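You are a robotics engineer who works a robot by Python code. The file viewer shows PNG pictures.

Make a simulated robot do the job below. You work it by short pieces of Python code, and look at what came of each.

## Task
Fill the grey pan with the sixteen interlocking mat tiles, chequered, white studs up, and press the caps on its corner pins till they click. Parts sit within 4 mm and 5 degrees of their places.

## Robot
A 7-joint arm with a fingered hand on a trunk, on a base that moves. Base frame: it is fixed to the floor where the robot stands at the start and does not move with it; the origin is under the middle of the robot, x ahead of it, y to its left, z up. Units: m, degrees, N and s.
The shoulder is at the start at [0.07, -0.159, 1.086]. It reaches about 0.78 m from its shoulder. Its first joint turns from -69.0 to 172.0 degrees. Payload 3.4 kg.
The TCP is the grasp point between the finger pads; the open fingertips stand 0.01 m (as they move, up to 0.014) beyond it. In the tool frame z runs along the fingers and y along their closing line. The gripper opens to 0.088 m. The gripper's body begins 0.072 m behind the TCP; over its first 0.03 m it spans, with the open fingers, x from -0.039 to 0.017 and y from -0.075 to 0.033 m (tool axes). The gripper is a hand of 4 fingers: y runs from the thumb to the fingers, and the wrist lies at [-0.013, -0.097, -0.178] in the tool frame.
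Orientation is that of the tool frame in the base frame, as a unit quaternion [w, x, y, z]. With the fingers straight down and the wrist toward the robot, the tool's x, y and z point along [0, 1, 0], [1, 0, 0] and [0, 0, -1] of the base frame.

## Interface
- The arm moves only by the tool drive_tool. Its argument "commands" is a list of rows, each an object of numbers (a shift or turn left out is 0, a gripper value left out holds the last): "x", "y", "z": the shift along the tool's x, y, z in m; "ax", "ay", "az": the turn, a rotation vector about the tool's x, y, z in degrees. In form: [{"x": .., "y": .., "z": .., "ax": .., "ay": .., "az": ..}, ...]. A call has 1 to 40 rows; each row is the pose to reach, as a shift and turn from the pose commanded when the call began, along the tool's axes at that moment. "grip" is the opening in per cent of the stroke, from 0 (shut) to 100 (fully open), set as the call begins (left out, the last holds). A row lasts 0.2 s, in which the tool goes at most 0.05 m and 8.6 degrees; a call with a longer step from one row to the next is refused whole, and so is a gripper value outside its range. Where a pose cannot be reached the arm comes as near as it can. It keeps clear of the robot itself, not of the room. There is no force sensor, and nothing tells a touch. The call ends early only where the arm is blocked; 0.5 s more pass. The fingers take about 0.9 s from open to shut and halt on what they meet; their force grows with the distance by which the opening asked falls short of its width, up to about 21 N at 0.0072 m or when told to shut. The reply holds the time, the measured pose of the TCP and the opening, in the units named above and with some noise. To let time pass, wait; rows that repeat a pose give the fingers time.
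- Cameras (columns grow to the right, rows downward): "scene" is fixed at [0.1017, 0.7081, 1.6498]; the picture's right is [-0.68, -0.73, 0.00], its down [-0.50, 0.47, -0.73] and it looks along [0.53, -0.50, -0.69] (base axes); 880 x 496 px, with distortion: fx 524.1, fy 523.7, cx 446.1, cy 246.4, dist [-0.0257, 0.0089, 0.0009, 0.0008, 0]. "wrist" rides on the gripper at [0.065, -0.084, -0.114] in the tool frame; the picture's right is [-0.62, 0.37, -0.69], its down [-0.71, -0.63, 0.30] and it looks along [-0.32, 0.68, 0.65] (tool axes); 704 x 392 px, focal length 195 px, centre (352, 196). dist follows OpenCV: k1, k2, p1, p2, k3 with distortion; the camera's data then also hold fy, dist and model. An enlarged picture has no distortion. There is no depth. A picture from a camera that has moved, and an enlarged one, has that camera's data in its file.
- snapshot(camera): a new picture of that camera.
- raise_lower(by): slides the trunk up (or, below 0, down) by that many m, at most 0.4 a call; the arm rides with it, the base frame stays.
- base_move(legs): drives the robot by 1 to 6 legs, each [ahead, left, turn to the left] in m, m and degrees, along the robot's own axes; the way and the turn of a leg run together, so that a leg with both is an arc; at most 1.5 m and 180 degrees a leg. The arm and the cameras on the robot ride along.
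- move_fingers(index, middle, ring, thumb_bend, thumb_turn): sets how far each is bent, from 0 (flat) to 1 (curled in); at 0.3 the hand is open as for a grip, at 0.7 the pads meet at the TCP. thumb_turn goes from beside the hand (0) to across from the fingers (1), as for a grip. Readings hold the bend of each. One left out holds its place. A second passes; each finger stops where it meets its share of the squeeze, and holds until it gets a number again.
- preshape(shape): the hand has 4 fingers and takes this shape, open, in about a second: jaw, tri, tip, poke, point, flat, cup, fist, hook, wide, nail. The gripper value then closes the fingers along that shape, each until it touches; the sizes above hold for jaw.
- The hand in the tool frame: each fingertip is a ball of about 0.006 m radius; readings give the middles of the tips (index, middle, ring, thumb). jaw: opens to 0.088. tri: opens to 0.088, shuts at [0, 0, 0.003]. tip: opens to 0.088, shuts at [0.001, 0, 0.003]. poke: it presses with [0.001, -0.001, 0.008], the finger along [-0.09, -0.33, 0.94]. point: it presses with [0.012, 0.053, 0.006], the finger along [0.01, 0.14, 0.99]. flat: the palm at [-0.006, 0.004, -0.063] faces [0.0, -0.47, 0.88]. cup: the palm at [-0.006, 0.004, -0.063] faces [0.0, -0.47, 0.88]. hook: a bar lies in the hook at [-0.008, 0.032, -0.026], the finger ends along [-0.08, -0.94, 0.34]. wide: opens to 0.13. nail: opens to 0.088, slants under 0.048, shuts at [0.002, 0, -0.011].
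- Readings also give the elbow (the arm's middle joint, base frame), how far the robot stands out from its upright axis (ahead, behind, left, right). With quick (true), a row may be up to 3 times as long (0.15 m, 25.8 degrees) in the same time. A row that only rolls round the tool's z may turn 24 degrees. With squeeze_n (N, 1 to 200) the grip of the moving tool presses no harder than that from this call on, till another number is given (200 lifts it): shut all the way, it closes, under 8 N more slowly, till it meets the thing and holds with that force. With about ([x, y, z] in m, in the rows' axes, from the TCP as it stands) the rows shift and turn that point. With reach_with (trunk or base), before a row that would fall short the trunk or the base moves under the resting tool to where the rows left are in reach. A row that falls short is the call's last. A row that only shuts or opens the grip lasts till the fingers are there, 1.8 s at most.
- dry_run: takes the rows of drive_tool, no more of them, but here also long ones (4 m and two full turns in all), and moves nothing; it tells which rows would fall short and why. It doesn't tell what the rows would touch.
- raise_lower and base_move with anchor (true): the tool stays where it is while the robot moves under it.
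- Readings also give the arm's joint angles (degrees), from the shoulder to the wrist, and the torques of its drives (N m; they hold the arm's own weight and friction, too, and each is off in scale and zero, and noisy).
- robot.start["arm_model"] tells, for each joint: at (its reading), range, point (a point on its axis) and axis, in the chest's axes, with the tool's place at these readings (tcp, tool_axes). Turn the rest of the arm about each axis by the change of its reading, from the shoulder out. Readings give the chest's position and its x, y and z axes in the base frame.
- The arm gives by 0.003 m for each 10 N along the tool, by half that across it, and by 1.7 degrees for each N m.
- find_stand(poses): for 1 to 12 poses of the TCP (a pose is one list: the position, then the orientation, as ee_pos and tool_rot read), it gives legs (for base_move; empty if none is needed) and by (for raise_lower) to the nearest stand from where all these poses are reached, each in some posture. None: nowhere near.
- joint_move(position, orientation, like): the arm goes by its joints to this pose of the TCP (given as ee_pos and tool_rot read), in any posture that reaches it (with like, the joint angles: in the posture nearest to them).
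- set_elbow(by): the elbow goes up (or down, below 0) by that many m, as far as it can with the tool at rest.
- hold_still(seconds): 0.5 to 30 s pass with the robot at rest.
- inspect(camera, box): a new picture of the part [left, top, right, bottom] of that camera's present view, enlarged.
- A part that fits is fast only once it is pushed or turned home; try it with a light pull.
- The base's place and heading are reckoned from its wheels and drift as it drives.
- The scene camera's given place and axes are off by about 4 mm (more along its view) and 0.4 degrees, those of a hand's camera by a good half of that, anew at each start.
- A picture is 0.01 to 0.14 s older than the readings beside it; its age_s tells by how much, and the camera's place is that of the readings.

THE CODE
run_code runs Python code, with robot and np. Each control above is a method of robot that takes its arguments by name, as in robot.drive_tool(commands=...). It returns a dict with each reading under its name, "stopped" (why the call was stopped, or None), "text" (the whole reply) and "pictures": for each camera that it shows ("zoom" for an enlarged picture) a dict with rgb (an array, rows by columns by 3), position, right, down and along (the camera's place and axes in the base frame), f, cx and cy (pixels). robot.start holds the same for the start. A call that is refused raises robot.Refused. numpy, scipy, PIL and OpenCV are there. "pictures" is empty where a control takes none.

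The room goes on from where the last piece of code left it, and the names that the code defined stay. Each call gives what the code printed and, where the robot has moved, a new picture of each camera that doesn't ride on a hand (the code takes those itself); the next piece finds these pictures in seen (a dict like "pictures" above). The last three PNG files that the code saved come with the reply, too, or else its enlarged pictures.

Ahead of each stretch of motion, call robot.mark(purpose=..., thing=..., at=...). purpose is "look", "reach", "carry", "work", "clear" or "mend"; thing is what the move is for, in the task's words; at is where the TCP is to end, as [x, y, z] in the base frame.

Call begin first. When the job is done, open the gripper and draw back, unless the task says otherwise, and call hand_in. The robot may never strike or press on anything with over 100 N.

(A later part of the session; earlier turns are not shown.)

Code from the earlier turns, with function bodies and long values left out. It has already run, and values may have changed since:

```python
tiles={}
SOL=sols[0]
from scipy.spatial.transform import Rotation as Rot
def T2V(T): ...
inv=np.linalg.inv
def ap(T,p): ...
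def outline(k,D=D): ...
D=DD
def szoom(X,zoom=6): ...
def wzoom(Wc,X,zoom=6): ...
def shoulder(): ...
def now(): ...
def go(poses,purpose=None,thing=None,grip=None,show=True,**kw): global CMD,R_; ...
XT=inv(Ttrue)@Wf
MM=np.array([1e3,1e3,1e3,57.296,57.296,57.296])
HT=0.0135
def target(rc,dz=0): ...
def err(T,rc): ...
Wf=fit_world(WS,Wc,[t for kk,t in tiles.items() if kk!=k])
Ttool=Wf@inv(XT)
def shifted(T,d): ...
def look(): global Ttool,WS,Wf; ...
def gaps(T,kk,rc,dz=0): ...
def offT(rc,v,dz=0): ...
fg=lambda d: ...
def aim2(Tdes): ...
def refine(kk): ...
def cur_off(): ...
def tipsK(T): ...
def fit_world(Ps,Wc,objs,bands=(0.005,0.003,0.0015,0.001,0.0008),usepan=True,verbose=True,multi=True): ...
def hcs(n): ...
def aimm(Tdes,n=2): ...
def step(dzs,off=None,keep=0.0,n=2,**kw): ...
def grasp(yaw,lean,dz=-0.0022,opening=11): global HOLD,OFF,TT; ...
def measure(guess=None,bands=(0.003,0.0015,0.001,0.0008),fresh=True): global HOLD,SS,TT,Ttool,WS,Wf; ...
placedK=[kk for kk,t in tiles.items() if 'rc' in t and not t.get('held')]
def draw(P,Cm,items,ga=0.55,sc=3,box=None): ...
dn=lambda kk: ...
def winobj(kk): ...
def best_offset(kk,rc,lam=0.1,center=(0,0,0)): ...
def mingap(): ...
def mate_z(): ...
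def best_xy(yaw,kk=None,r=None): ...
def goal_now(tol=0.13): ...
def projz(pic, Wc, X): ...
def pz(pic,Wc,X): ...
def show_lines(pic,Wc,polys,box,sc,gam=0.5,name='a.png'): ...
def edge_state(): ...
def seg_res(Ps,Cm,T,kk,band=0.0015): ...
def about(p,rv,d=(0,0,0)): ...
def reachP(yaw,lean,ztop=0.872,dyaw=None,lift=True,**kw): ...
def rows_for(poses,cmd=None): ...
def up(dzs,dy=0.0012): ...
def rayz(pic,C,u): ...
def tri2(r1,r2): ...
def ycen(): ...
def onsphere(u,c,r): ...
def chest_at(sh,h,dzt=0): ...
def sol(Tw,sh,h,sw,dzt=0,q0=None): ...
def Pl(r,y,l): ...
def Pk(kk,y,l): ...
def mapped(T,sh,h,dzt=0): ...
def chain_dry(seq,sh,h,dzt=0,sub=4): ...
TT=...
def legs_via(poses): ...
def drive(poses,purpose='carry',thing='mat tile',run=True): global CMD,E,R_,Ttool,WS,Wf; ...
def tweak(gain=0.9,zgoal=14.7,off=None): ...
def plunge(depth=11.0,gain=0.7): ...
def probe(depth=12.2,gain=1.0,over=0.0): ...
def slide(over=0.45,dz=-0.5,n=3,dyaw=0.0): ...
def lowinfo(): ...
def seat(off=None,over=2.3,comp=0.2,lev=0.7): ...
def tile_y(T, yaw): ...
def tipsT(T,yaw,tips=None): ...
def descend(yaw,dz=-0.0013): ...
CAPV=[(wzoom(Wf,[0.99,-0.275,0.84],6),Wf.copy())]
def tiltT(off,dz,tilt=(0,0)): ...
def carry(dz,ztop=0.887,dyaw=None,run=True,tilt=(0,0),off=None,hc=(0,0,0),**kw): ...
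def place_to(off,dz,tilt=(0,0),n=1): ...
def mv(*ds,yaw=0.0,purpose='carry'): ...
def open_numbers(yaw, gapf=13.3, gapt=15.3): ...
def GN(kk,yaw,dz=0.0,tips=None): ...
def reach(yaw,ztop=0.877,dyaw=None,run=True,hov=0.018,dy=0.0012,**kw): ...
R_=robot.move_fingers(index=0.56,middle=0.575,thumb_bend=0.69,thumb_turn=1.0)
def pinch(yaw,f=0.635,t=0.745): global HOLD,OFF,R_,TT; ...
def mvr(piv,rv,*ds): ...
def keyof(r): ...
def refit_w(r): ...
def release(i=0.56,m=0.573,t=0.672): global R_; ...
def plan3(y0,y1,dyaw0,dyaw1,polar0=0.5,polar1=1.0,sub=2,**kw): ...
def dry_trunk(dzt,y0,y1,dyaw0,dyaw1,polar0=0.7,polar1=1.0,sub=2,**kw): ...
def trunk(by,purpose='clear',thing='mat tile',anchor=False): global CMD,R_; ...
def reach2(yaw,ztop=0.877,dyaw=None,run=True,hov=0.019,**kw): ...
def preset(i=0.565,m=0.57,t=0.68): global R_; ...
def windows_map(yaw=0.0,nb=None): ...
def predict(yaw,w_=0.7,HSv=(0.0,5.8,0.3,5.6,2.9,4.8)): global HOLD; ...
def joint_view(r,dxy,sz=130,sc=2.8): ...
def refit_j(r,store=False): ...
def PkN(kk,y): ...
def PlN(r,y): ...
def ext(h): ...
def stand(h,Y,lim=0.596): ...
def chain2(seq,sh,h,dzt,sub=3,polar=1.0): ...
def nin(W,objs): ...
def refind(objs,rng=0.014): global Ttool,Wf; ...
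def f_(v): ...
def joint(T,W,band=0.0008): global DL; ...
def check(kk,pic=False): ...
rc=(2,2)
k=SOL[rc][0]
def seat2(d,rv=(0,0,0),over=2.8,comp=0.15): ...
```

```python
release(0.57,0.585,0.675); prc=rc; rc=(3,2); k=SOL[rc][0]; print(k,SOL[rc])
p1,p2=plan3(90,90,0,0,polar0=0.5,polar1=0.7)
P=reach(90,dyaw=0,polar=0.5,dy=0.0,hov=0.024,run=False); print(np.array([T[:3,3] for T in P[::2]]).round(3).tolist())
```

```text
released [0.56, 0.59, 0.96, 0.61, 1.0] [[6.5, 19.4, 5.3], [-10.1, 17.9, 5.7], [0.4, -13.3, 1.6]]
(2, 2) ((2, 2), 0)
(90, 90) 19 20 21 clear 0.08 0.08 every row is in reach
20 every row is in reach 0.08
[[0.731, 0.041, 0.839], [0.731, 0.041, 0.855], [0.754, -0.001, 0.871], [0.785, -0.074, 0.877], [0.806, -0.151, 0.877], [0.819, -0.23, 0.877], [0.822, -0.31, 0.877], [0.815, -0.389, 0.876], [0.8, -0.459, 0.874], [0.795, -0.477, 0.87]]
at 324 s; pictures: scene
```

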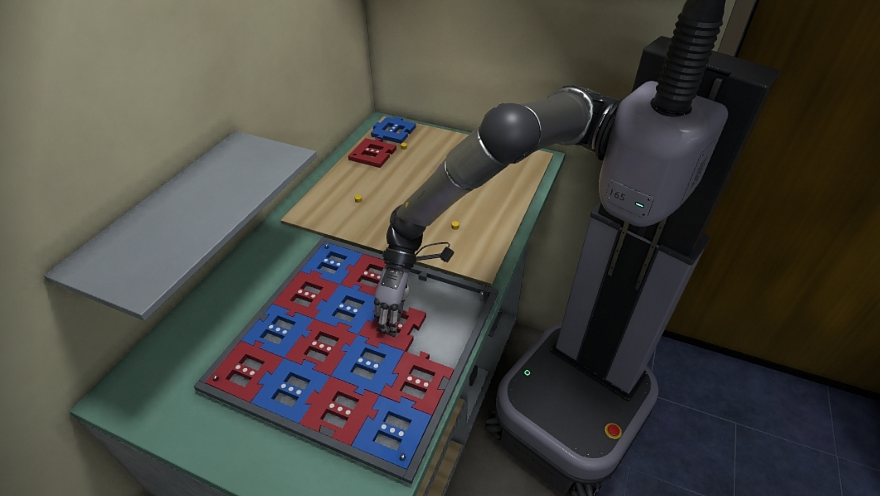

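```python
P=reach(90,dyaw=0,polar=0.5,dy=0.0,hov=0.024)
CAPV.append((wzoom(Wf,[0.727,-0.536,0.84],6),Wf.copy()))
check(keyof((3,1))); OFF=best_offset(k,rc); print(OFF.round(2),fg(gaps(offT(rc,OFF),k,rc))); print(((ap(offT(rc,(0,0,0)),outline(k,D))-target(rc)[:3,3])[:,:2]*1e3).round(0).tolist()); windows_map(OFF[2])
th=np.array(R_['fingertips'])[3]; print(th)
if abs(th[1]+0.0092)>0.002: preset(); look()
tp=descend(90,dz=-0.0018)
if min(t_[2] for t_ in tp)>0.5: pinch(90)
```

```text
20 every row is in reach 0.08
t 328.5 ee-cmd [-1.  -0.5  0.2] [ 0.16 -0.02 -0.11] w 0.0284 q [115.8, 65.3, -83.0, 101.2, -97.1, 102.0, -6.9]
placed (2, 2) R [ 0.59 -0.3   0.4 ] n 252 med 0.07 dl -0.1
placed (1, 2) B [0.   0.34 0.03] n 255 med 0.14 dl 0.32
placed (2, 1) B [0.29 0.23 0.22] n 255 med 0.09 dl 0.36
 cam n 536 inl 510 med 0.19
 hand-cmd [-2.09 -2.15  1.51 -0.04 -0.07 -0.12] table [ 2.32 -1.81 -1.6 ] read-cmd [-0.14 -1.25  0.81 -0.06  0.01 -0.36]
tips [[4.3, 13.2, -18.9], [-10.6, 11.5, -21.5], [-4.4, -29.3, -16.9]] [0.56, 0.58, 0.96, 0.55, 1.0] elbow [0.8575, 0.0072, 1.1782]
placed (3, 1) R [ 0.21  0.06 -0.06] n 255 med 0.07 dl 0.13
[ 0.08 -0.49 -0.1 ] {'pan': 0.85, (2, 2): 0.44, (3, 1): 0.46, (2, 1): 1.67}
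[[50.0, 50.0], [50.0, 11.0], [62.0, 15.0], [62.0, -15.0], [50.0, -11.0], [50.0, -50.0], [-8.0, -50.0], [-4.0, -38.0], [-24.0, -38.0], [-20.0, -50.0], [-50.0, -50.0], [-50.0, 50.0], [8.0, 50.0], [4.0, 38.0], [24.0, 38.0], [20.0, 50.0]]
cols Y 1.75 .. -1.25 ['pan', (2, 2), (3, 1)]
 1.50 ############# | ............. | .............
 1.25 ############# | ............. | .............
 1.00 ############# | ............. | .............
 0.75 ############# | .......+++++. | .....++......
 0.50 ############# | .......+###+. | .....+++++...
 0.25 ############# | .......++#++. | .....+###++++
 0.00 ############# | ........+#+.. | .....+#####++
-0.25 ############# | ........+#+.. | .....+##+++..
-0.50 +++++++++++++ | ........+++.. | .....+++.....
-0.75 +++++++++++++ | .........+... | .............
-1.00 ............. | .........+... | .............
-1.25 ............. | .........+... | .............
-1.50 ............. | ............. | .............
[-0.0004 -0.0216  0.0017]
preset [0.56, 0.56, 0.96, 0.69, 1.0] [[5.4, 21.4, 4.5], [-9.3, 20.9, 2.9], [-0.4, -9.1, 3.1]]
 cam n 533 inl 516 med 0.19
 hand-cmd [-1.87 -2.78  1.42 -0.03 -0.07 -0.12] table [ 2.15 -2.46 -1.61] read-cmd [ 0.58 -1.1   0.49  0.03  0.14 -0.35]
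 cam n 501 inl 473 med 0.18
 hand-cmd [-2.03 -2.18 -0.66 -0.09 -0.15 -0.27] table [ 2.13 -2.12  0.53] read-cmd [-0.08 -1.2  -0.52 -0.11 -0.14 -0.35]
tile moved [-0.  0.  0.  0.  0.  0.]
touch [ 0.3 -0.3 -1.3] tips [[6.6, 15.0, 3.2], [-7.9, 15.3, 0.6], [-1.3, -15.0, 5.0]] [0.56, 0.56, 0.96, 0.69, 1.0]
 cam n 356 inl 342 med 0.13
 hand-cmd [-2.95 -1.56 -0.38 -0.07 -0.06 -0.25] table [ 3.02 -1.42  0.39] read-cmd [-0.53 -0.87 -0.   -0.13 -0.15 -0.37]
held [ 0.2  7.1 -0.7  7.2  3.9  4.4] tips [[5.5, 10.9, 3.1], [-8.5, 10.2, 3.5], [-1.0, -13.5, 4.2]] moved [ 0.2  1.3  0.5 -0.1  0.1 -0.5] [0.58, 0.59, 0.96, 0.71, 1.0] 0.0089
aim [ 0.08 -0.49 -0.1 ] {'pan': 0.85, (2, 2): 0.44, (3, 1): 0.46, (2, 1): 1.67}
at 332 s; pictures: scene, a.png
```

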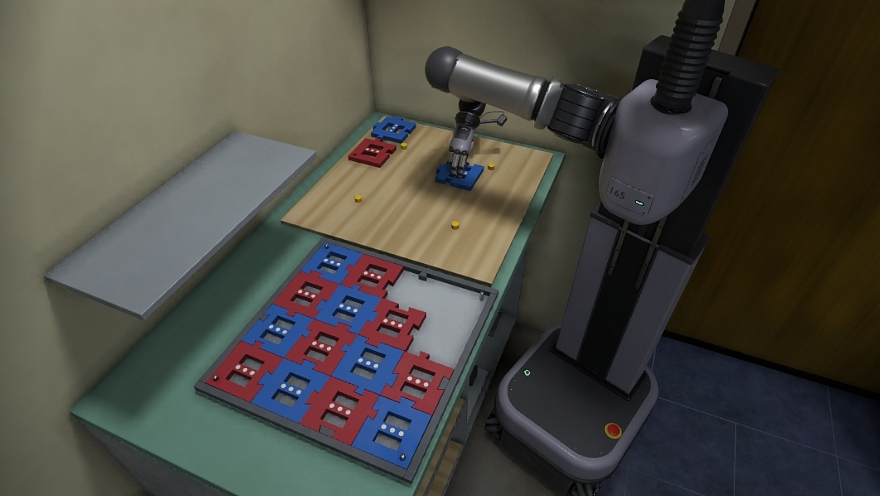

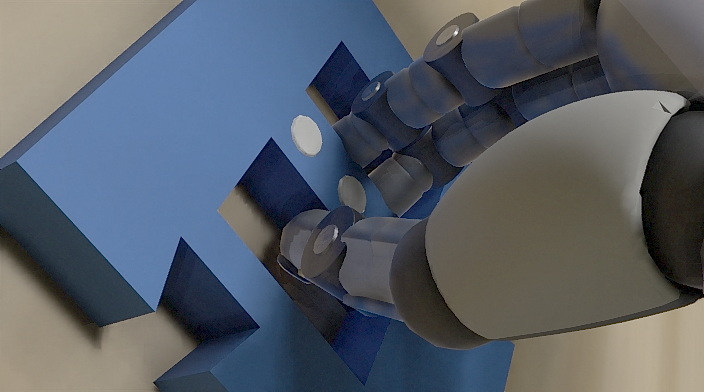

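```python
predict(90,w_=0.5,HSv=(0.0,6.0,0.2,6.0,2.8,5.5))
P=carry(0.0205,dyaw=0,polar=0.7,tilt=(0,1.5),off=(0.08,-0.45,-0.05),hc=(2.0,-2.0,-1.5)); print((T2V(inv(Ttool)@tile_y(TT,90))*MM).round(2),DL); lowinfo()
```

```text
20 every row is in reach 0.082
t 335.9 ee-cmd [ 0.6 -2.7  1.2] [-0.03 -0.42  0.04] w 0.0088 q [129.2, -5.5, -13.7, 123.0, -40.4, 45.1, 20.2]
 hand-cmd [-1.5  -3.1   2.03 -0.17 -0.29  0.2 ] slip [ 0.12  1.63 -0.06 -1.75  2.78 -2.35] n 142 177
 TILE (3, 2) [ 0.4   0.47 19.64 -1.56  4.03 -2.59]  wrist only [ 0.32  0.3  19.97] tq [10.52, 0.22, -1.98, -2.35]
hold [-0.2  8.2 -0. ] now [-0.37  0.19 -2.59] {'pan': -1.73, (2, 2): -2.02, (3, 1): -1.52, (2, 1): 2.97} [14.8 24.6] elbow [0.5576, 0.1292, 1.2934]
[-0.17  8.15 -0.01  8.27  6.07  7.4 ] [-0.1259 -0.009  -0.2427 -0.1642]
   near pan [-51. -47.] [-50.  -5.] z 24.5..23.4 gap -1.73
   near (2, 2) [51. 47.] [51. 35.] z 14.8..15.1 gap -0.50
   near (2, 2) [ 60. -15.] [ 51. -14.] z 15.7..16.3 gap -2.02
   near (2, 2) [51. 47.] [51. 47.] z 14.8..14.8 gap -0.50
   near (3, 1) [-48.  51.] [-12.  50.] z 21.7..19.2 gap -1.52
   near (3, 1) [ 8. 49.] [ 5. 39.] z 17.8..18.3 gap -0.85
at 336 s; pictures: scene, a.png
```

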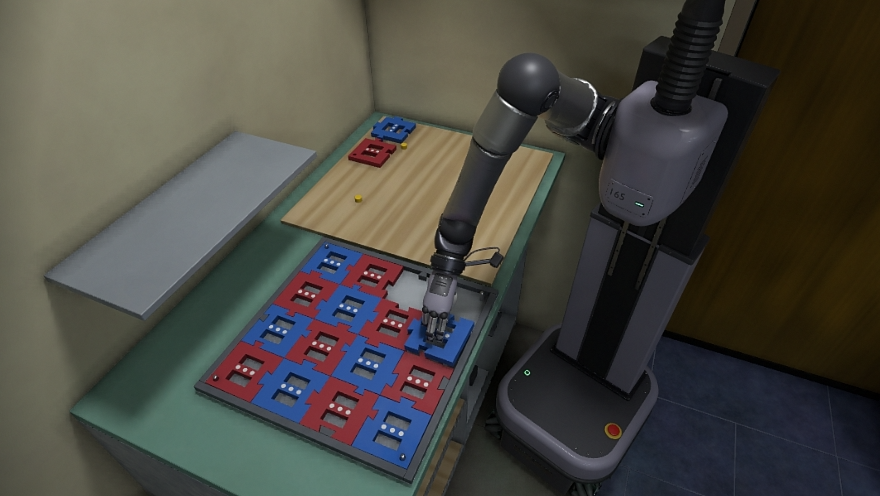

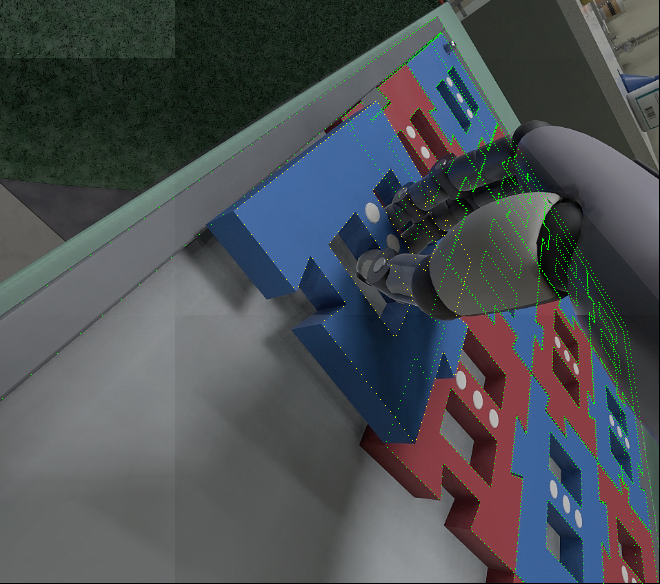

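```python
place_to((0.1,-0.5,-0.05),0.0168,(0,2.0)); lowinfo()
```

```text
hand-cmd [-1.18 -3.96  1.17  0.05  0.01 -0.15] slip [-0.    0.02 -0.02  0.01 -0.01 -0.01] n 144 177
 TILE (3, 2) [ 0.27 -1.49 17.44 -0.28  2.21  0.3 ]  wrist only [ 0.47 -1.7  17.63] tq [11.12, 0.11, -1.71, -2.18]
  now [-0.14 -1.54  0.3 ] {'pan': 0.38, (2, 2): -0.26, (3, 1): -0.49, (2, 1): 2.68} mate z [15.  19.6]
   near (2, 2) [ 61. -16.] [ 51. -12.] z 15.1..15.5 gap -0.26
   near (3, 1) [23. 39.] [20. 48.] z 16.4..16.4 gap -0.49
at 337 s; pictures: scene, a.png
```

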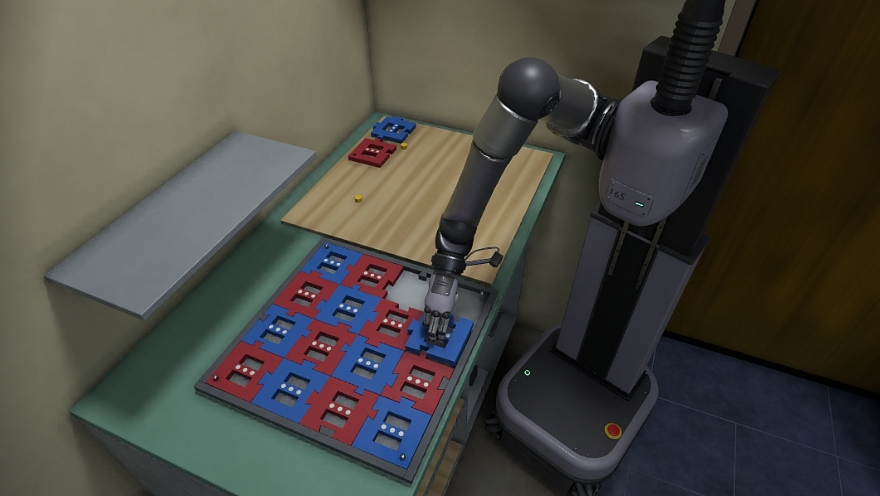

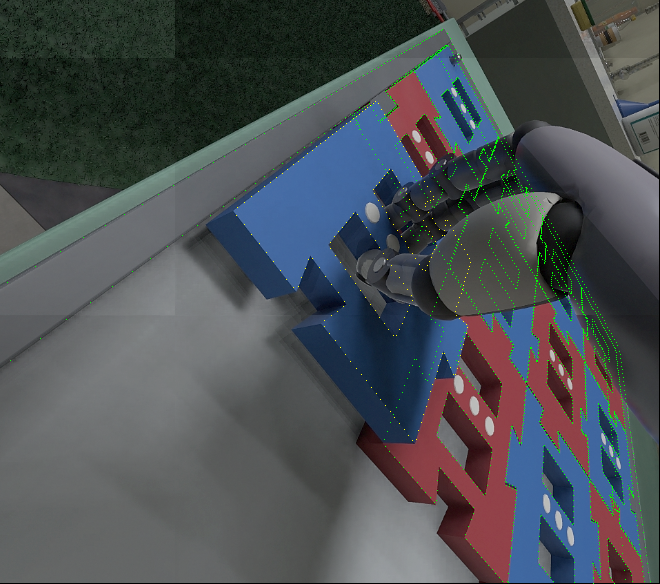

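```python
print(best_xy(0.3)); mv((0.45,0.85,-0.6),(0.45,0.85,-2.2),(0.45,0.85,-4.2))
```

```text
(array([ 0.3877, -0.7929]), np.float64(0.3770550273974101))
 hand-cmd [-1.48 -1.82  1.1   0.08  0.04 -0.14] slip [-0.21 -0.15 -0.    0.81 -2.25 -0.63] n 144 180
 TILE (3, 2) [ 0.52  1.34 13.62  0.49 -0.02 -0.35]  wrist only [ 0.35  1.13 13.96] tq [10.41, -0.51, -1.64, -2.28]
  now [ 0.53  1.43 -0.35] {'pan': 1.08, (2, 2): -1.04, (3, 1): -0.69, (2, 1): 0.35} mate z [13.2 14.1]
   near (2, 2) [50. 49.] [50. 48.] z 14.0..14.0 gap 0.13
   near (2, 2) [51. 12.] [62. 15.] z 13.7..13.8 gap -1.01
   near (3, 1) [-49.  50.] [ 8. 51.] z 14.0..14.0 gap -0.93
   near (3, 1) [ 5. 39.] [23. 39.] z 13.9..14.0 gap -0.68
   near (3, 1) [21. 51.] [49. 51.] z 14.1..14.1 gap -0.58
at 338 s; pictures: scene, a.png
```

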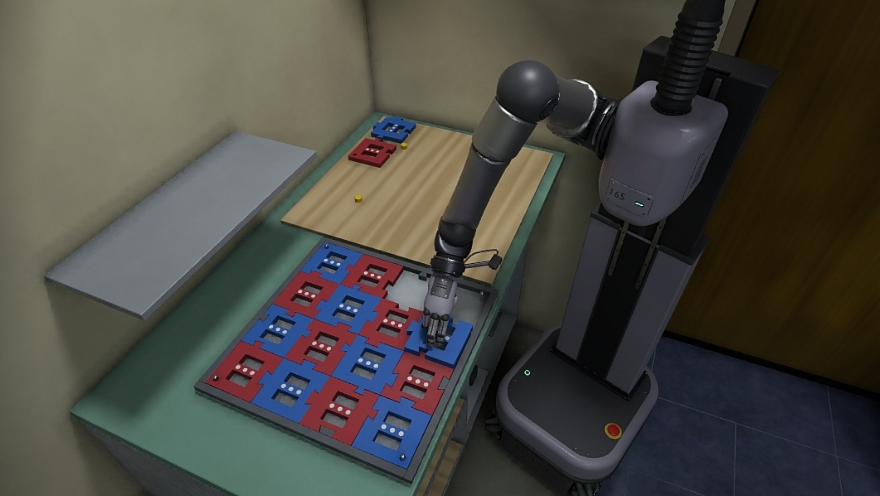

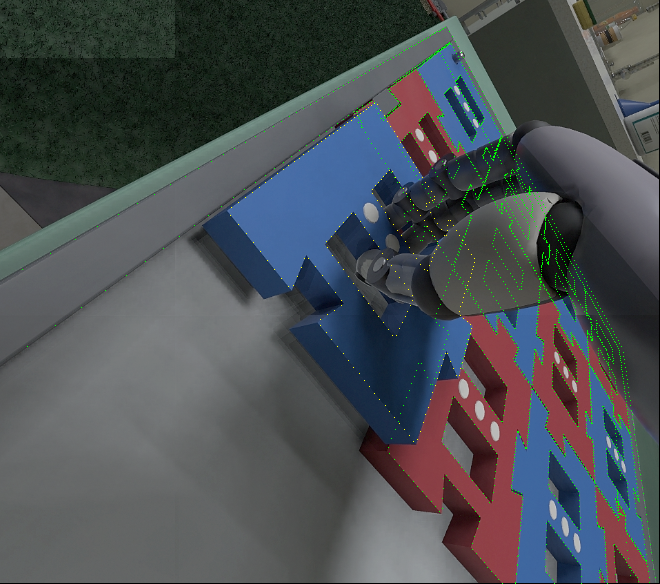

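```python
import inspect as _i
print(cur_off(), rc, k)
```

```text
[ 0.5293  1.4336 -0.35  ] (3, 2) (2, 2)
at 338 s; pictures: none, as the robot has not moved
```

```python
mv((-0.05,-0.5,0),(-0.1,-1.0,0),(-0.15,-1.5,0),(-0.2,-1.9,0))
```

```text
hand-cmd [-1.23 -2.01  1.12 -0.01 -0.14 -0.14] slip [ 0.03  0.08 -0.04 -0.32  0.16  0.46] n 144 178
 TILE (3, 2) [ 0.13 -0.7  13.52  0.28 -0.03  0.1 ]  wrist only [ 0.33 -0.97 13.73] tq [11.04, -0.49, -2.14, -1.49]
  now [ 0.14 -0.64  0.1 ] {'pan': 0.91, (2, 2): 0.42, (3, 1): 0.34, (2, 1): 1.72} mate z [13.3 13.8]
at 339 s; pictures: scene, a.png
```

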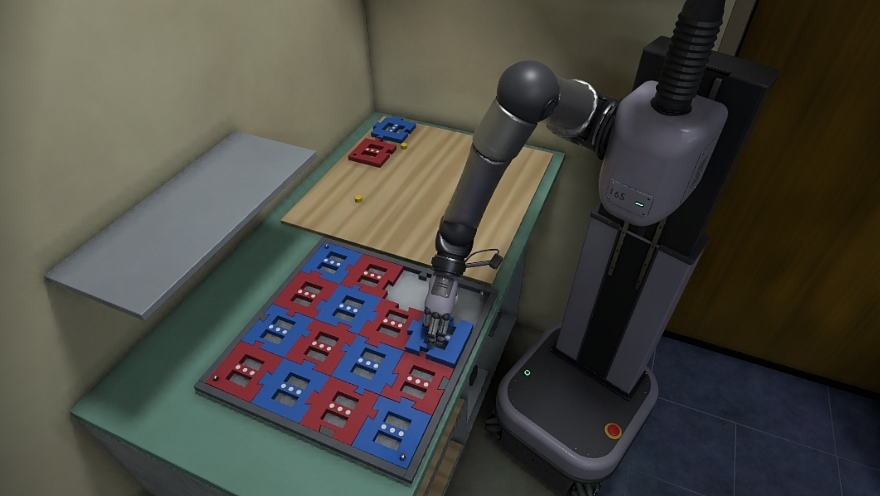

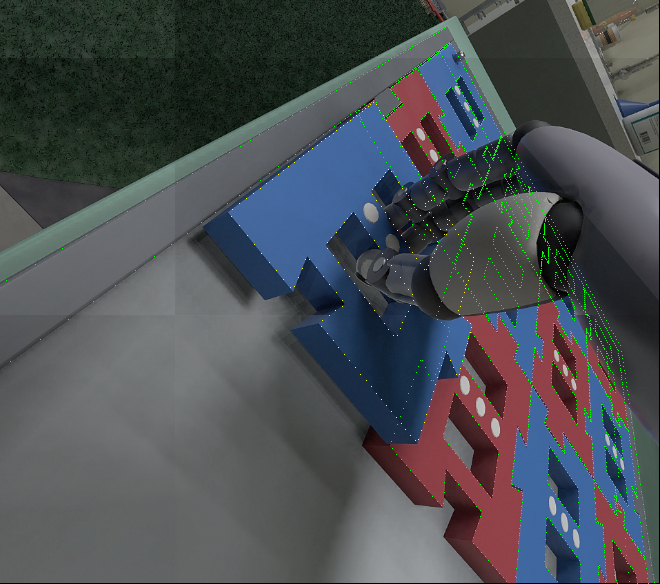

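```python
lowinfo()
windows_map(0.1)
print(best_xy(0.1))
from PIL import Image
Tt=target(rc)
p=szoom(Tt[:3,3]+np.array([0.04,0.03,0.012]),6)
Image.fromarray(p['rgb'] if isinstance(p,dict) else p[0]['rgb']).save('b.png')
```

```text
cols Y 1.75 .. -1.25 ['pan', (2, 2), (3, 1)]
 1.50 ############# | ............. | .............
 1.25 ############# | ............. | .............
 1.00 ############# | .......++++++ | .....+.......
 0.75 ############# | .......++++++ | .....++++....
 0.50 ############# | ........+###+ | .....+###+++.
 0.25 ############# | ........+##+. | .....+######+
 0.00 ############# | ........++#+. | .....+###++++
-0.25 ############# | .........+#+. | .....+++++...
-0.50 +++++++++++++ | .........++.. | .....++......
-0.75 +++++++++++++ | .........++.. | .............
-1.00 ............. | ..........+.. | .............
-1.25 ............. | ............. | .............
-1.50 ............. | ............. | .............
(array([ 0.2411, -0.6761]), np.float64(0.4171947730183834))
at 339 s; pictures: b.png
```

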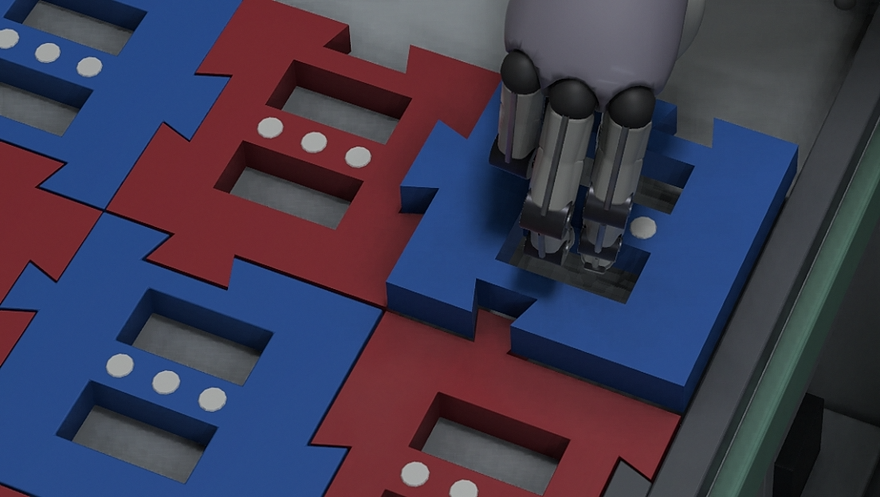

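```python
for r_ in [(2,2),(3,1)]:
    kk=keyof(r_)
    print(r_, 'stored', np.round(T2V(inv(target(r_))@XT[kk])*[1000,1000,1000,1,1,1],2) if False else '')
    try:
        print(refit_j(r_))
    except Exception as e: print('ERR',e)
Tt=target(rc)
ims=[]
for d_ in [(0.056,0,0.008),(0.0,0.045,0.008)]:
    p=wzoom(Wf,Tt[:3,3]+np.array(d_),6)
    ims.append(p['rgb'] if isinstance(p,dict) else p[0]['rgb'])
Image.fromarray(np.vstack(ims)).save('b.png')
```

```text
(2, 2) stored 
(2, 2) stored [ 0.59 -0.3   0.4 ] wrist [ 0.57 -0.28  0.44] scene [ 0.51 -0.22  0.4 ] 214 both [ 0.51 -0.23 -0.    0.05 -0.09  0.46]
None
(3, 1) stored 
(3, 1) stored [ 0.21  0.06 -0.06] wrist [ 0.16  0.11 -0.1 ] scene [ 0.22  0.06 -0.08] 249 both [ 0.21  0.08 -0.02  0.19  0.08 -0.06]
None
at 339 s; pictures: b.png
```

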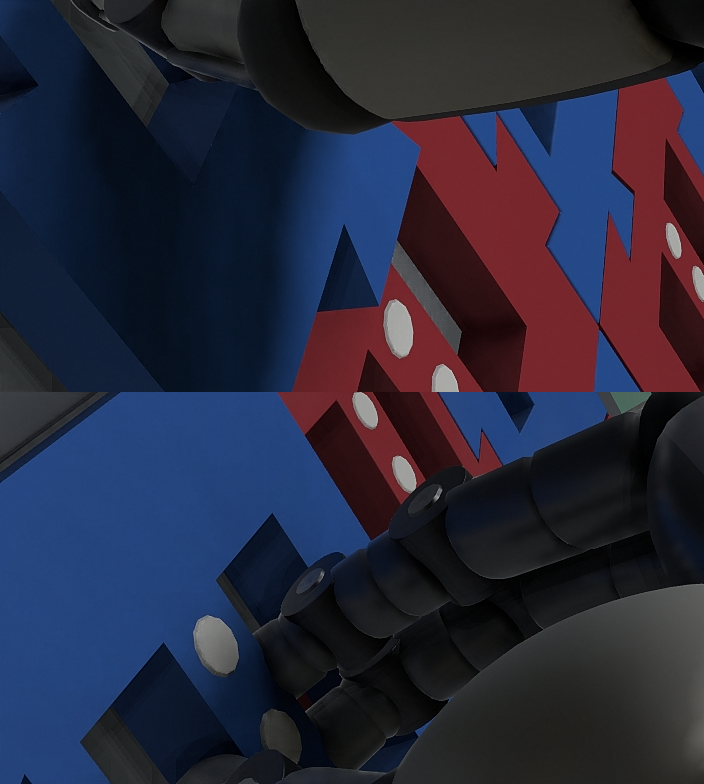

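```python
mv((0.25,0.05,-0.1),(0.5,0.15,-0.2))
```

```text
hand-cmd [-0.94 -2.03  1.37  0.01 -0.17 -0.18] slip [ 0.03 -0.01  0.01 -0.15  0.94 -0.15] n 144 178
 TILE (3, 2) [ 0.38 -0.56 13.06  0.11  0.88 -0.02]  wrist only [ 0.23 -0.74 13.39] tq [10.45, 0.22, -1.67, -1.99]
  now [ 0.22 -0.54 -0.02] {'pan': 1.02, (2, 2): 0.45, (3, 1): 0.42, (2, 1): 1.64} mate z [12.1 13.9]
at 340 s; pictures: scene, a.png
```

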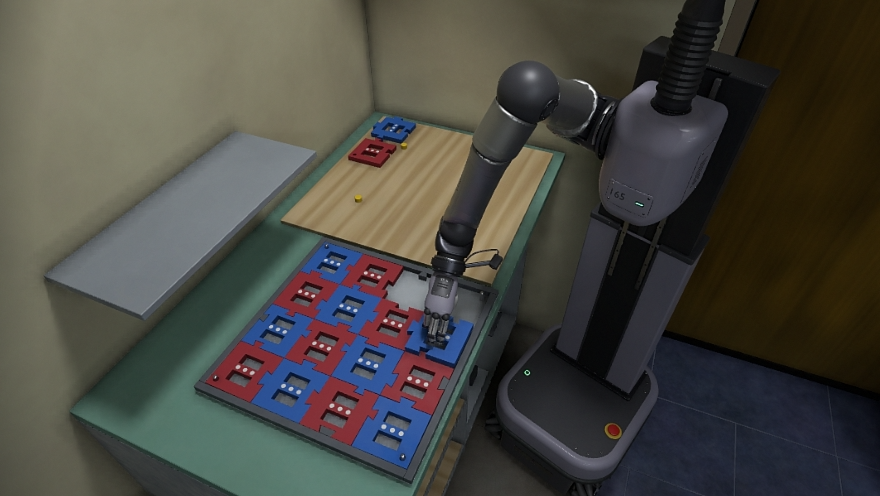

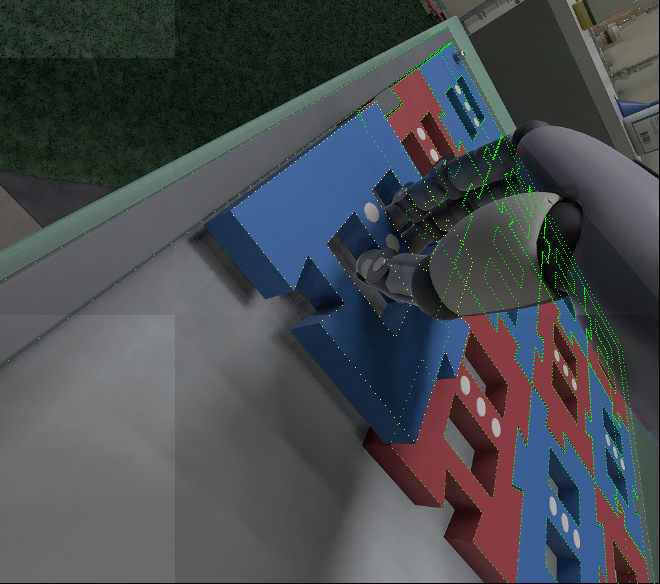

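```python
mv((0,0,-1.5),(0,0,-3.0))
```

```text
hand-cmd [-1.32 -1.79  1.48 -0.02 -0.13 -0.14] slip [-0.07 -0.06 -0.01  0.19  0.   -0.19] n 144 181
 TILE (3, 2) [ 0.67 -0.33 10.01  0.32  0.93 -0.24]  wrist only [ 0.56 -0.51 10.3 ] tq [10.76, -0.62, -1.81, -2.43]
  now [ 0.5  -0.26 -0.24] {'pan': 1.1, (2, 2): 0.29, (3, 1): 0.06, (2, 1): 1.32} mate z [ 8.9 11.1]
   near (3, 1) [ 8. 49.] [ 4. 38.] z 10.2..10.2 gap 0.06
at 340 s; pictures: scene, a.png
```

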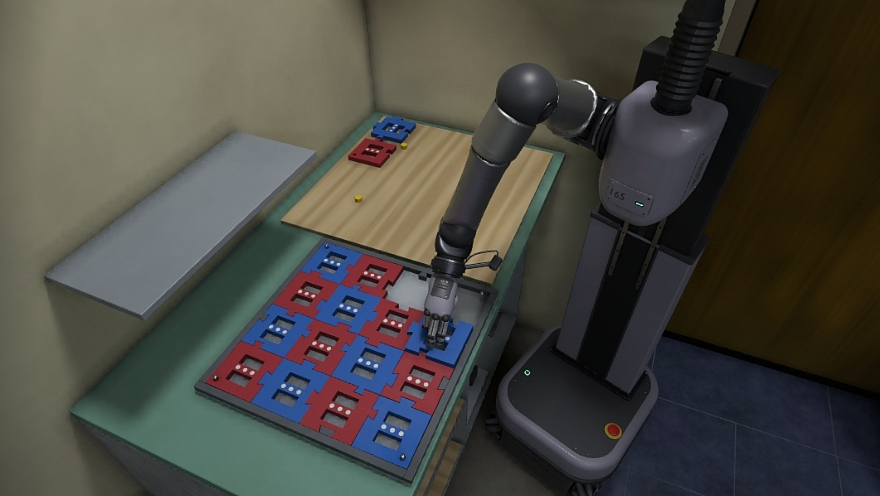

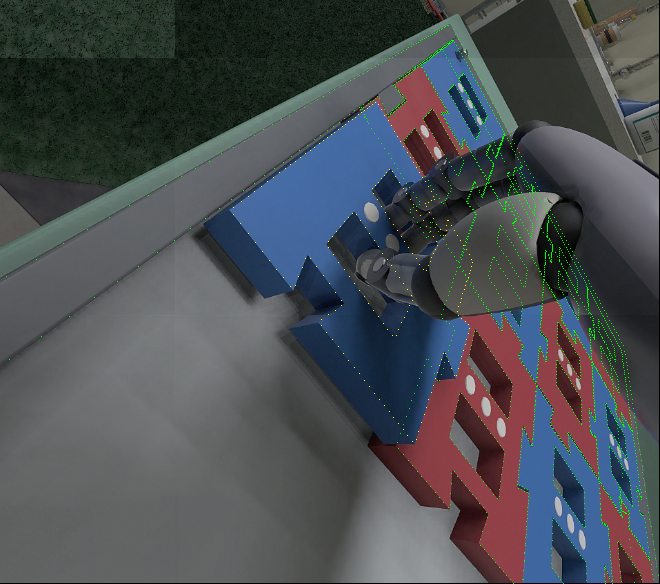

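```python
seat2((-0.3,-0.1),(-0.2,-0.8,0))
```

```text
hand-cmd [-1.54 -2.27 -0.97 -0.07 -0.2  -0.04] slip [ 0.11  0.03  0.37 -0.15 -0.1   0.45] n 146 179
 TILE (3, 2) [ 0.58 -0.75 -0.04  0.04 -0.02  0.11]  wrist only [ 0.74 -0.98  0.15] tq [8.81, -0.79, -1.12, -1.09]
 seated [ 0.58 -0.74  0.11] {'pan': 1.34, (2, 2): 0.46, (3, 1): 0.08, (2, 1): 1.56} z [-0.1  0. ] [0.57, 0.59, 0.96, 0.72, 1.0]
at 342 s; pictures: scene, a.png
```

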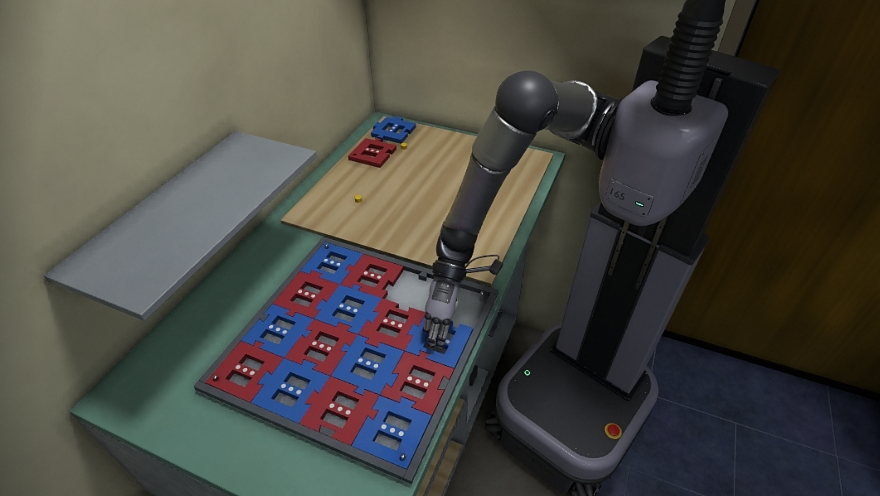

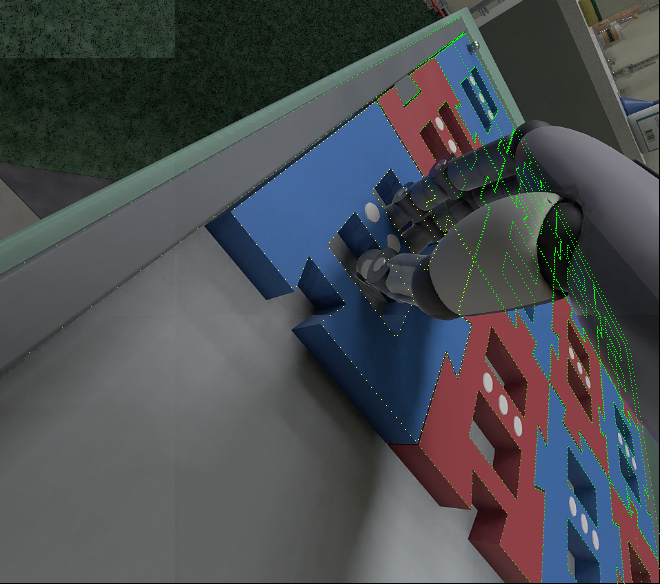

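```python
print(SOL[(2,3)],SOL[(3,3)])
print(type(XT), list(XT.keys())[:20], type(placedK), placedK if not callable(placedK) else '')
for r_ in [(1,2),(1,3),(2,2),(3,2),(0,3)]:
    kk=keyof(r_)
    D_=inv(target(r_))@XT[kk]
    print(r_,kk,np.round(D_[:3,3]*1000,2),np.round(Rot.from_matrix(D_[:3,:3]).as_rotvec(degrees=True),2))
print(np.round(target((3,2)),4))
```

```text
((0, 3), 3) ((0, 2), 2)
Traceback (most recent call last):
  File "code246", line 2, in <module>
    print(type(XT), list(XT.keys())[:20], type(placedK), placedK if not callable(placedK) else '')
                         ^^^^^^^
AttributeError: 'numpy.ndarray' object has no attribute 'keys'
at 342 s; pictures: none, as the robot has not moved
```

```python
print(np.round(XT,4), placedK)
for n in ['TT','Ts','DD','tiles','G','G0','SP','SS','XN','HN','LOG']:
    o_=globals()[n]; print(n,type(o_), (list(o_.keys())[:20] if isinstance(o_,dict) else (np.shape(o_) if not isinstance(o_,list) else len(o_))))
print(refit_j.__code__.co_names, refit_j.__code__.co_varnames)
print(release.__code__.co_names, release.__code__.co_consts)
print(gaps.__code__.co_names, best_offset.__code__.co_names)
```

```text
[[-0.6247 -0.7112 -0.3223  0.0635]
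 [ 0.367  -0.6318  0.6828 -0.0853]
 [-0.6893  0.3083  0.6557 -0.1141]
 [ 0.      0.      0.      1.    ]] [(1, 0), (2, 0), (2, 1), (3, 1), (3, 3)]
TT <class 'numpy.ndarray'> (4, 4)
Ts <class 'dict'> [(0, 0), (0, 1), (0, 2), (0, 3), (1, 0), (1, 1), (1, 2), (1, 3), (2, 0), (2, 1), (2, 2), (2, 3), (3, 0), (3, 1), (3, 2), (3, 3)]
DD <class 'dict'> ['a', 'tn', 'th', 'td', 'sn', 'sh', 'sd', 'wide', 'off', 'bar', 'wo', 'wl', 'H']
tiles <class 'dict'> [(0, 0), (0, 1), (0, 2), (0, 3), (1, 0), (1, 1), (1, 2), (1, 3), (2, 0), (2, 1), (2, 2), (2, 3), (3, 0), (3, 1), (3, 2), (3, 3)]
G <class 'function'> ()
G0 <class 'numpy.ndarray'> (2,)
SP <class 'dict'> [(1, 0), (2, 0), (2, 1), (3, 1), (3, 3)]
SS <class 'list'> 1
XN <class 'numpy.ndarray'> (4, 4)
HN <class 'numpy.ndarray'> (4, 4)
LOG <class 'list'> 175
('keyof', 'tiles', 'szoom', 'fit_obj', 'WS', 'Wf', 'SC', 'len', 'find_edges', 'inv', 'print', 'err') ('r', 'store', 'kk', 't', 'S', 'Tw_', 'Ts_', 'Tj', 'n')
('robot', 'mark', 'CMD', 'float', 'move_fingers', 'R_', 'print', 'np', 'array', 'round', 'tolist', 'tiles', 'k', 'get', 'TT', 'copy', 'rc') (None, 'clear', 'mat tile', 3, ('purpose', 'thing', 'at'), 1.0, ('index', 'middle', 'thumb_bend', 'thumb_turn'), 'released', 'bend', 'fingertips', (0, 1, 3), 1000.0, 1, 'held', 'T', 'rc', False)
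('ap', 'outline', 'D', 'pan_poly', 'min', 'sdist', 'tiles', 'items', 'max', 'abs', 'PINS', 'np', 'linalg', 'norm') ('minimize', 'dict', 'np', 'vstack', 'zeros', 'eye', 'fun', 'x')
at 342 s; pictures: none, as the robot has not moved
```

```python
def show_t(r_):
    kk=keyof(r_); D_=inv(target(r_))@tiles[kk]['T']
    return kk,np.round(D_[:3,3]*1000,2),np.round(Rot.from_matrix(D_[:3,:3]).as_rotvec(degrees=True),2)
for r_ in [(1,2),(1,3),(2,2),(0,3)]: print(r_,show_t(r_))
print(tiles[k].keys(), tiles[k].get('rc'), tiles[(0,3)].get('rc'))
import copy
sv=copy.deepcopy(tiles)
tiles[k]['T']=TT.copy(); tiles[k]['rc']=rc
print(best_offset((0,3),(2,3)))
print(best_offset((0,2),(3,3)))
for kk in sv: tiles[kk]=sv[kk]
```

```text
(1, 2) ((1, 3), array([-0.  , -0.34,  0.  ]), array([0.  , 0.  , 0.03]))
(1, 3) ((2, 1), array([0.67, 0.66, 0.  ]), array([ 0.  ,  0.  , -0.08]))
(2, 2) ((0, 1), array([-0.59,  0.3 ,  0.  ]), array([0. , 0. , 0.4]))
(0, 3) ((3, 1), array([-0.17, -0.3 ,  0.  ]), array([ 0. ,  0. , -0.2]))
dict_keys(['mask', 'col', 'img', 'raw', 'info', 'e', 'p', 't', 'cs', 'T', 'held']) None None
[-0.0025 -0.0401 -0.1413]
[ 0.2398 -0.4612  0.0064]
at 342 s; pictures: none, as the robot has not moved
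```

```python
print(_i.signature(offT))
sv=copy.deepcopy(tiles)
for dY in [0,0.0004]:
    tiles[k]['T']=shifted(TT,[0,dY,0]); tiles[k]['rc']=rc
    tiles[(0,3)].pop('rc',None); tiles[(0,3)]['T']=sv[(0,3)]['T']
    o1=best_offset((0,3),(2,3)); T1_=offT((2,3),o1); print(o1,fg(gaps(T1_,(0,3),(2,3))))
    tiles[(0,3)]['T']=T1_; tiles[(0,3)]['rc']=(2,3)
    o2=best_offset((0,2),(3,3)); T2_=offT((3,3),o2); print(o2,fg(gaps(T2_,(0,2),(3,3))))
for kk in sv: tiles[kk]=sv[kk]
```

```text
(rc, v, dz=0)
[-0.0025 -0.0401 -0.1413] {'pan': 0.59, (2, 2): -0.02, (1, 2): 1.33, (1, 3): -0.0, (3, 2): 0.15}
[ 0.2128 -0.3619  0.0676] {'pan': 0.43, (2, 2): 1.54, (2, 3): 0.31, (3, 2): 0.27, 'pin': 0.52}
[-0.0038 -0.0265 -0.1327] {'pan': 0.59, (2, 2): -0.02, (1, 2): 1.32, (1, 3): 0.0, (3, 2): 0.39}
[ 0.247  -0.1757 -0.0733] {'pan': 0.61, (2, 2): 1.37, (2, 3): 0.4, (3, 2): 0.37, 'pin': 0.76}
at 342 s; pictures: none, as the robot has not moved
```

```python
def offs(r_):
    T=tiles[keyof(r_)]['T']; Tt=target(r_)
    return np.round((T[:3,3]-Tt[:3,3])*1000,2),np.round(Rot.from_matrix(T[:3,:3]@Tt[:3,:3].T).as_rotvec(degrees=True)[2],2)
for a_ in range(4):
    for b_ in range(4):
        try: print((a_,b_),offs((a_,b_)))
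        except Exception as e: pass
for r_ in [(1,3),(1,2),(2,2)]: refit_j(r_)
sv=copy.deepcopy(tiles); k0,rc0=k,rc
tiles[k]['T']=TT.copy(); tiles[k]['rc']=rc
k=(0,3); rc=(2,3)
try:
    windows_map(0.0); windows_map(-0.3)
finally:
    k,rc=k0,rc0
    for kk in sv: tiles[kk]=sv[kk]
```

```text
(0, 0) (array([-0.08,  0.15,  0.  ]), np.float64(-0.46))
(0, 1) (array([-0.38,  0.2 ,  0.  ]), np.float64(-0.34))
(0, 2) (array([-0.48,  0.11,  0.  ]), np.float64(-0.36))
(0, 3) (array([-0.3 ,  0.17,  0.  ]), np.float64(-0.2))
(1, 0) (array([-0.09,  0.62,  0.  ]), np.float64(-0.01))
(1, 1) (array([0.05, 0.61, 0.  ]), np.float64(0.09))
(1, 2) (array([0.  , 0.34, 0.  ]), np.float64(0.03))
(1, 3) (array([-0.66,  0.67,  0.  ]), np.float64(-0.08))
(2, 0) (array([0.41, 0.57, 0.  ]), np.float64(-0.03))
(2, 1) (array([0.29, 0.23, 0.  ]), np.float64(0.22))
(2, 2) (array([ 0.59, -0.3 ,  0.  ]), np.float64(0.4))
(3, 0) (array([0.23, 0.44, 0.  ]), np.float64(0.25))
(3, 1) (array([0.21, 0.06, 0.  ]), np.float64(-0.06))
(1, 3) stored [-0.66  0.67 -0.08] wrist [-0.66  0.67 -0.08] scene [-0.62  0.66 -0.11] 244 both [-0.48  0.43 -0.25  0.1  -0.03 -0.05]
(1, 2) stored [0.   0.34 0.03] wrist [0.   0.27 0.08] scene [0.   0.29 0.04] 255 both [ 0.05  0.27 -0.07  0.18  0.07  0.1 ]
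(2, 2) stored [ 0.59 -0.3   0.4 ] wrist [ 0.55 -0.27  0.38] scene [ 0.5  -0.21  0.39] 251 both [ 0.52 -0.22  0.01  0.08 -0.06  0.45]
cols Y 1.75 .. -1.25 ['pan', (2, 2), (1, 3)]
 1.50 ............. | .......++.... | .............
 1.25 ............. | .......+++++. | .............
 1.00 ............. | .......+###++ | .............
 0.75 ........+++.. | .......+###++ | .............
 0.50 .....++++++.. | .......+++++. | .............
 0.25 ..++++###++.. | .......++.... | .............
 0.00 +++######++.. | ............. | .............
-0.25 ..++++###++.. | ............. | .+++++++.....
-0.50 .....++++++.. | ............. | ..+###+......
-0.75 ........+++.. | ............. | ..+###+......
-1.00 ............. | ............. | ..++##+......
-1.25 ............. | ............. | ...+#+.......
-1.50 ............. | ............. | ...+#+.......
cols Y 1.75 .. -1.25 ['pan', (2, 2), (1, 3)]
 1.50 ............. | ............. | .............
 1.25 ............. | ............. | .............
 1.00 ........++... | ........+++.. | .............
 0.75 .....+++++... | ........+#+++ | .............
 0.50 ..++++###+... | ........+##++ | .............
 0.25 +++######+... | ........++++. | .............
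 0.00 ..++++###+... | ........+.... | .............
-0.25 .....+++++... | ............. | +++++++......
-0.50 ........++... | ............. | ++###+.......
-0.75 ............. | ............. | .+###+.......
-1.00 ............. | ............. | .+##++.......
-1.25 ............. | ............. | .++#+........
-1.50 ............. | ............. | ..+#+........
at 342 s; pictures: 2622_zoom.png, 2623_zoom.png, 2624_zoom.png
```

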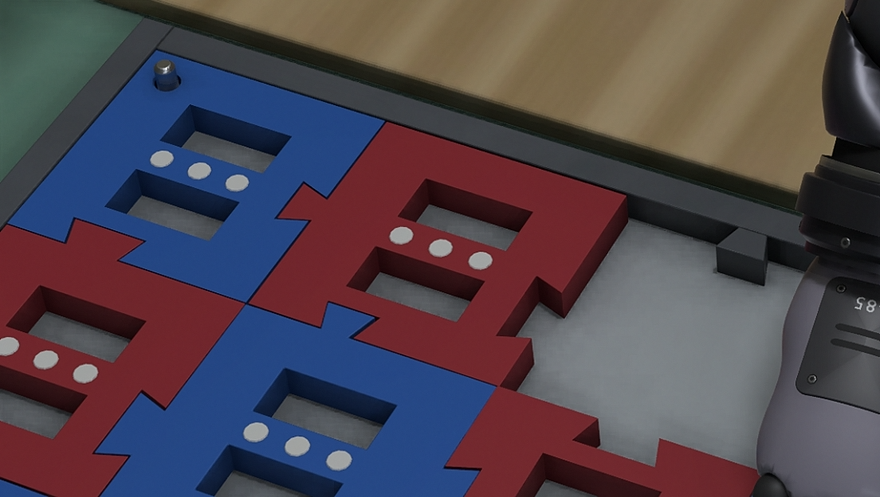

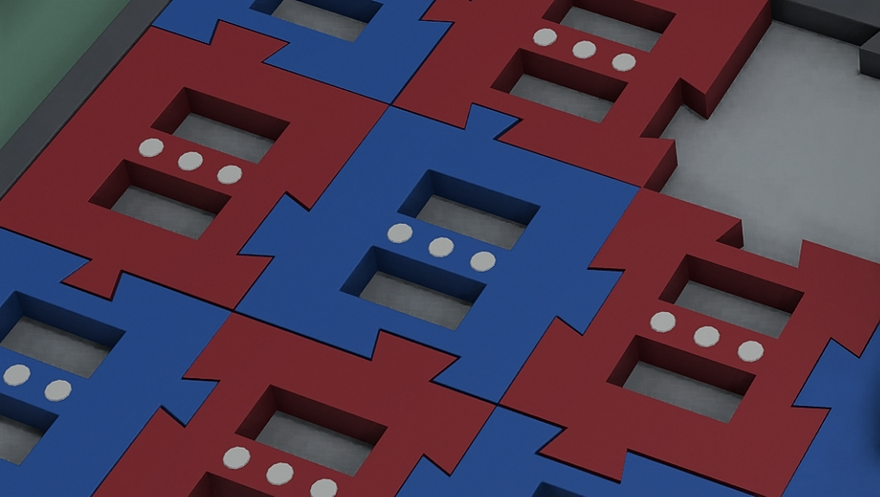

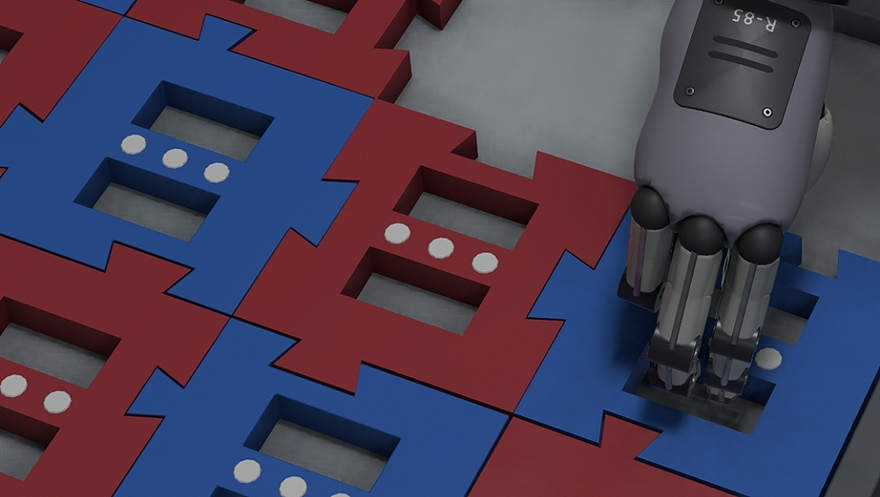

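```python
mv((-0.5,0.6,1.0),(-1.0,1.25,1.0),purpose='work')
refit_j((2,2)); refit_j((3,1))
```

```text
hand-cmd [-2.13 -3.63 -0.05 -0.05 -0.24 -0.01] slip [ 0.16 -0.11  0.05  0.01  0.04  0.03] n 147 177
 TILE (3, 2) [ 0.57 -0.74 -0.03  0.04 -0.01  0.1 ]  wrist only [ 0.74 -0.99  0.16] tq [10.33, -0.9, -0.44, -1.79]
  now [ 0.57 -0.74  0.1 ] {'pan': 1.34, (2, 2): 0.46, (3, 1): 0.08, (2, 1): 1.56} mate z [-0.1  0. ]
   near (3, 1) [ 8. 49.] [ 5. 39.] z 0.0..-0.0 gap 0.08
(2, 2) stored [ 0.59 -0.3   0.4 ] wrist [ 0.55 -0.26  0.38] scene [ 0.5  -0.22  0.39] 251 both [ 0.51 -0.22  0.01  0.06 -0.07  0.45]
(3, 1) stored [ 0.21  0.06 -0.06] wrist [ 0.19 -0.04 -0.02] scene [ 0.22  0.06 -0.08] 255 both [ 0.21  0.06 -0.    0.14  0.05 -0.07]
at 342 s; pictures: scene, a.png
```

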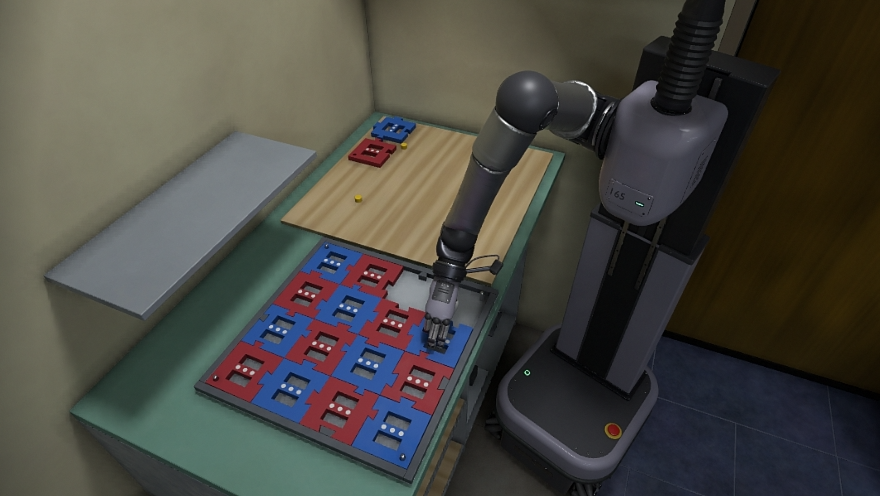

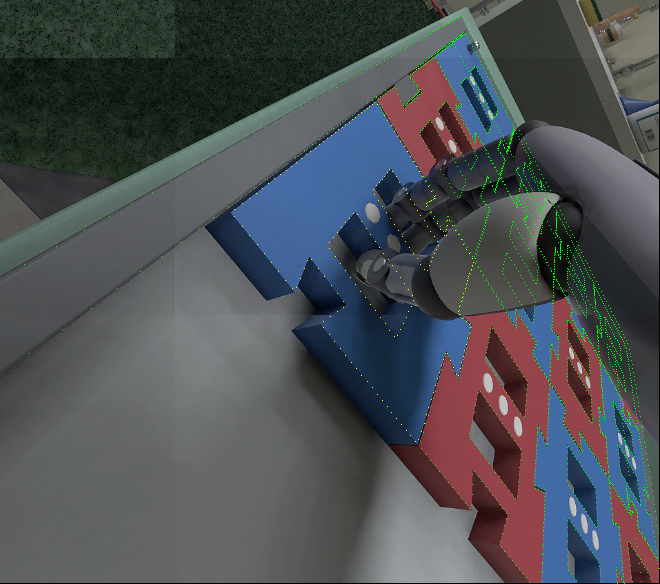

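```python
mv((-0.15,0.2,1.0),(-0.3,0.45,1.5),purpose='work')
refit_j((2,2)); refit_j((3,1))
```

```text
hand-cmd [-1.52 -3.74  0.72  0.11 -0.11 -0.19] slip [ 0.23  0.5  -0.84  0.3  -0.31 -0.42] n 147 178
 TILE (3, 2) [-0.06  0.13 -0.23  0.15 -0.24 -0.13]  wrist only [-0.05 -0.48  0.42] tq [11.66, -0.98, -0.73, -2.0]
  now [-0.01  0.16 -0.13] {'pan': 0.74, (2, 2): -0.17, (3, 1): 0.55, (2, 1): 1.28} mate z [-0.6  0.1]
   near (2, 2) [52. 11.] [62. 15.] z 0.0..0.1 gap -0.16
(2, 2) stored [ 0.59 -0.3   0.4 ] wrist [ 0.52 -0.24  0.28] scene [0.09 0.07 0.1 ] 250 both [ 0.12 -0.03 -0.11  0.16 -0.34  0.21]
(3, 1) stored [ 0.21  0.06 -0.06] wrist [-0.08 -0.16  0.14] scene [ 0.21  0.05 -0.08] 255 both [ 0.2   0.05 -0.06  0.2   0.07 -0.06]
at 343 s; pictures: scene, a.png
```

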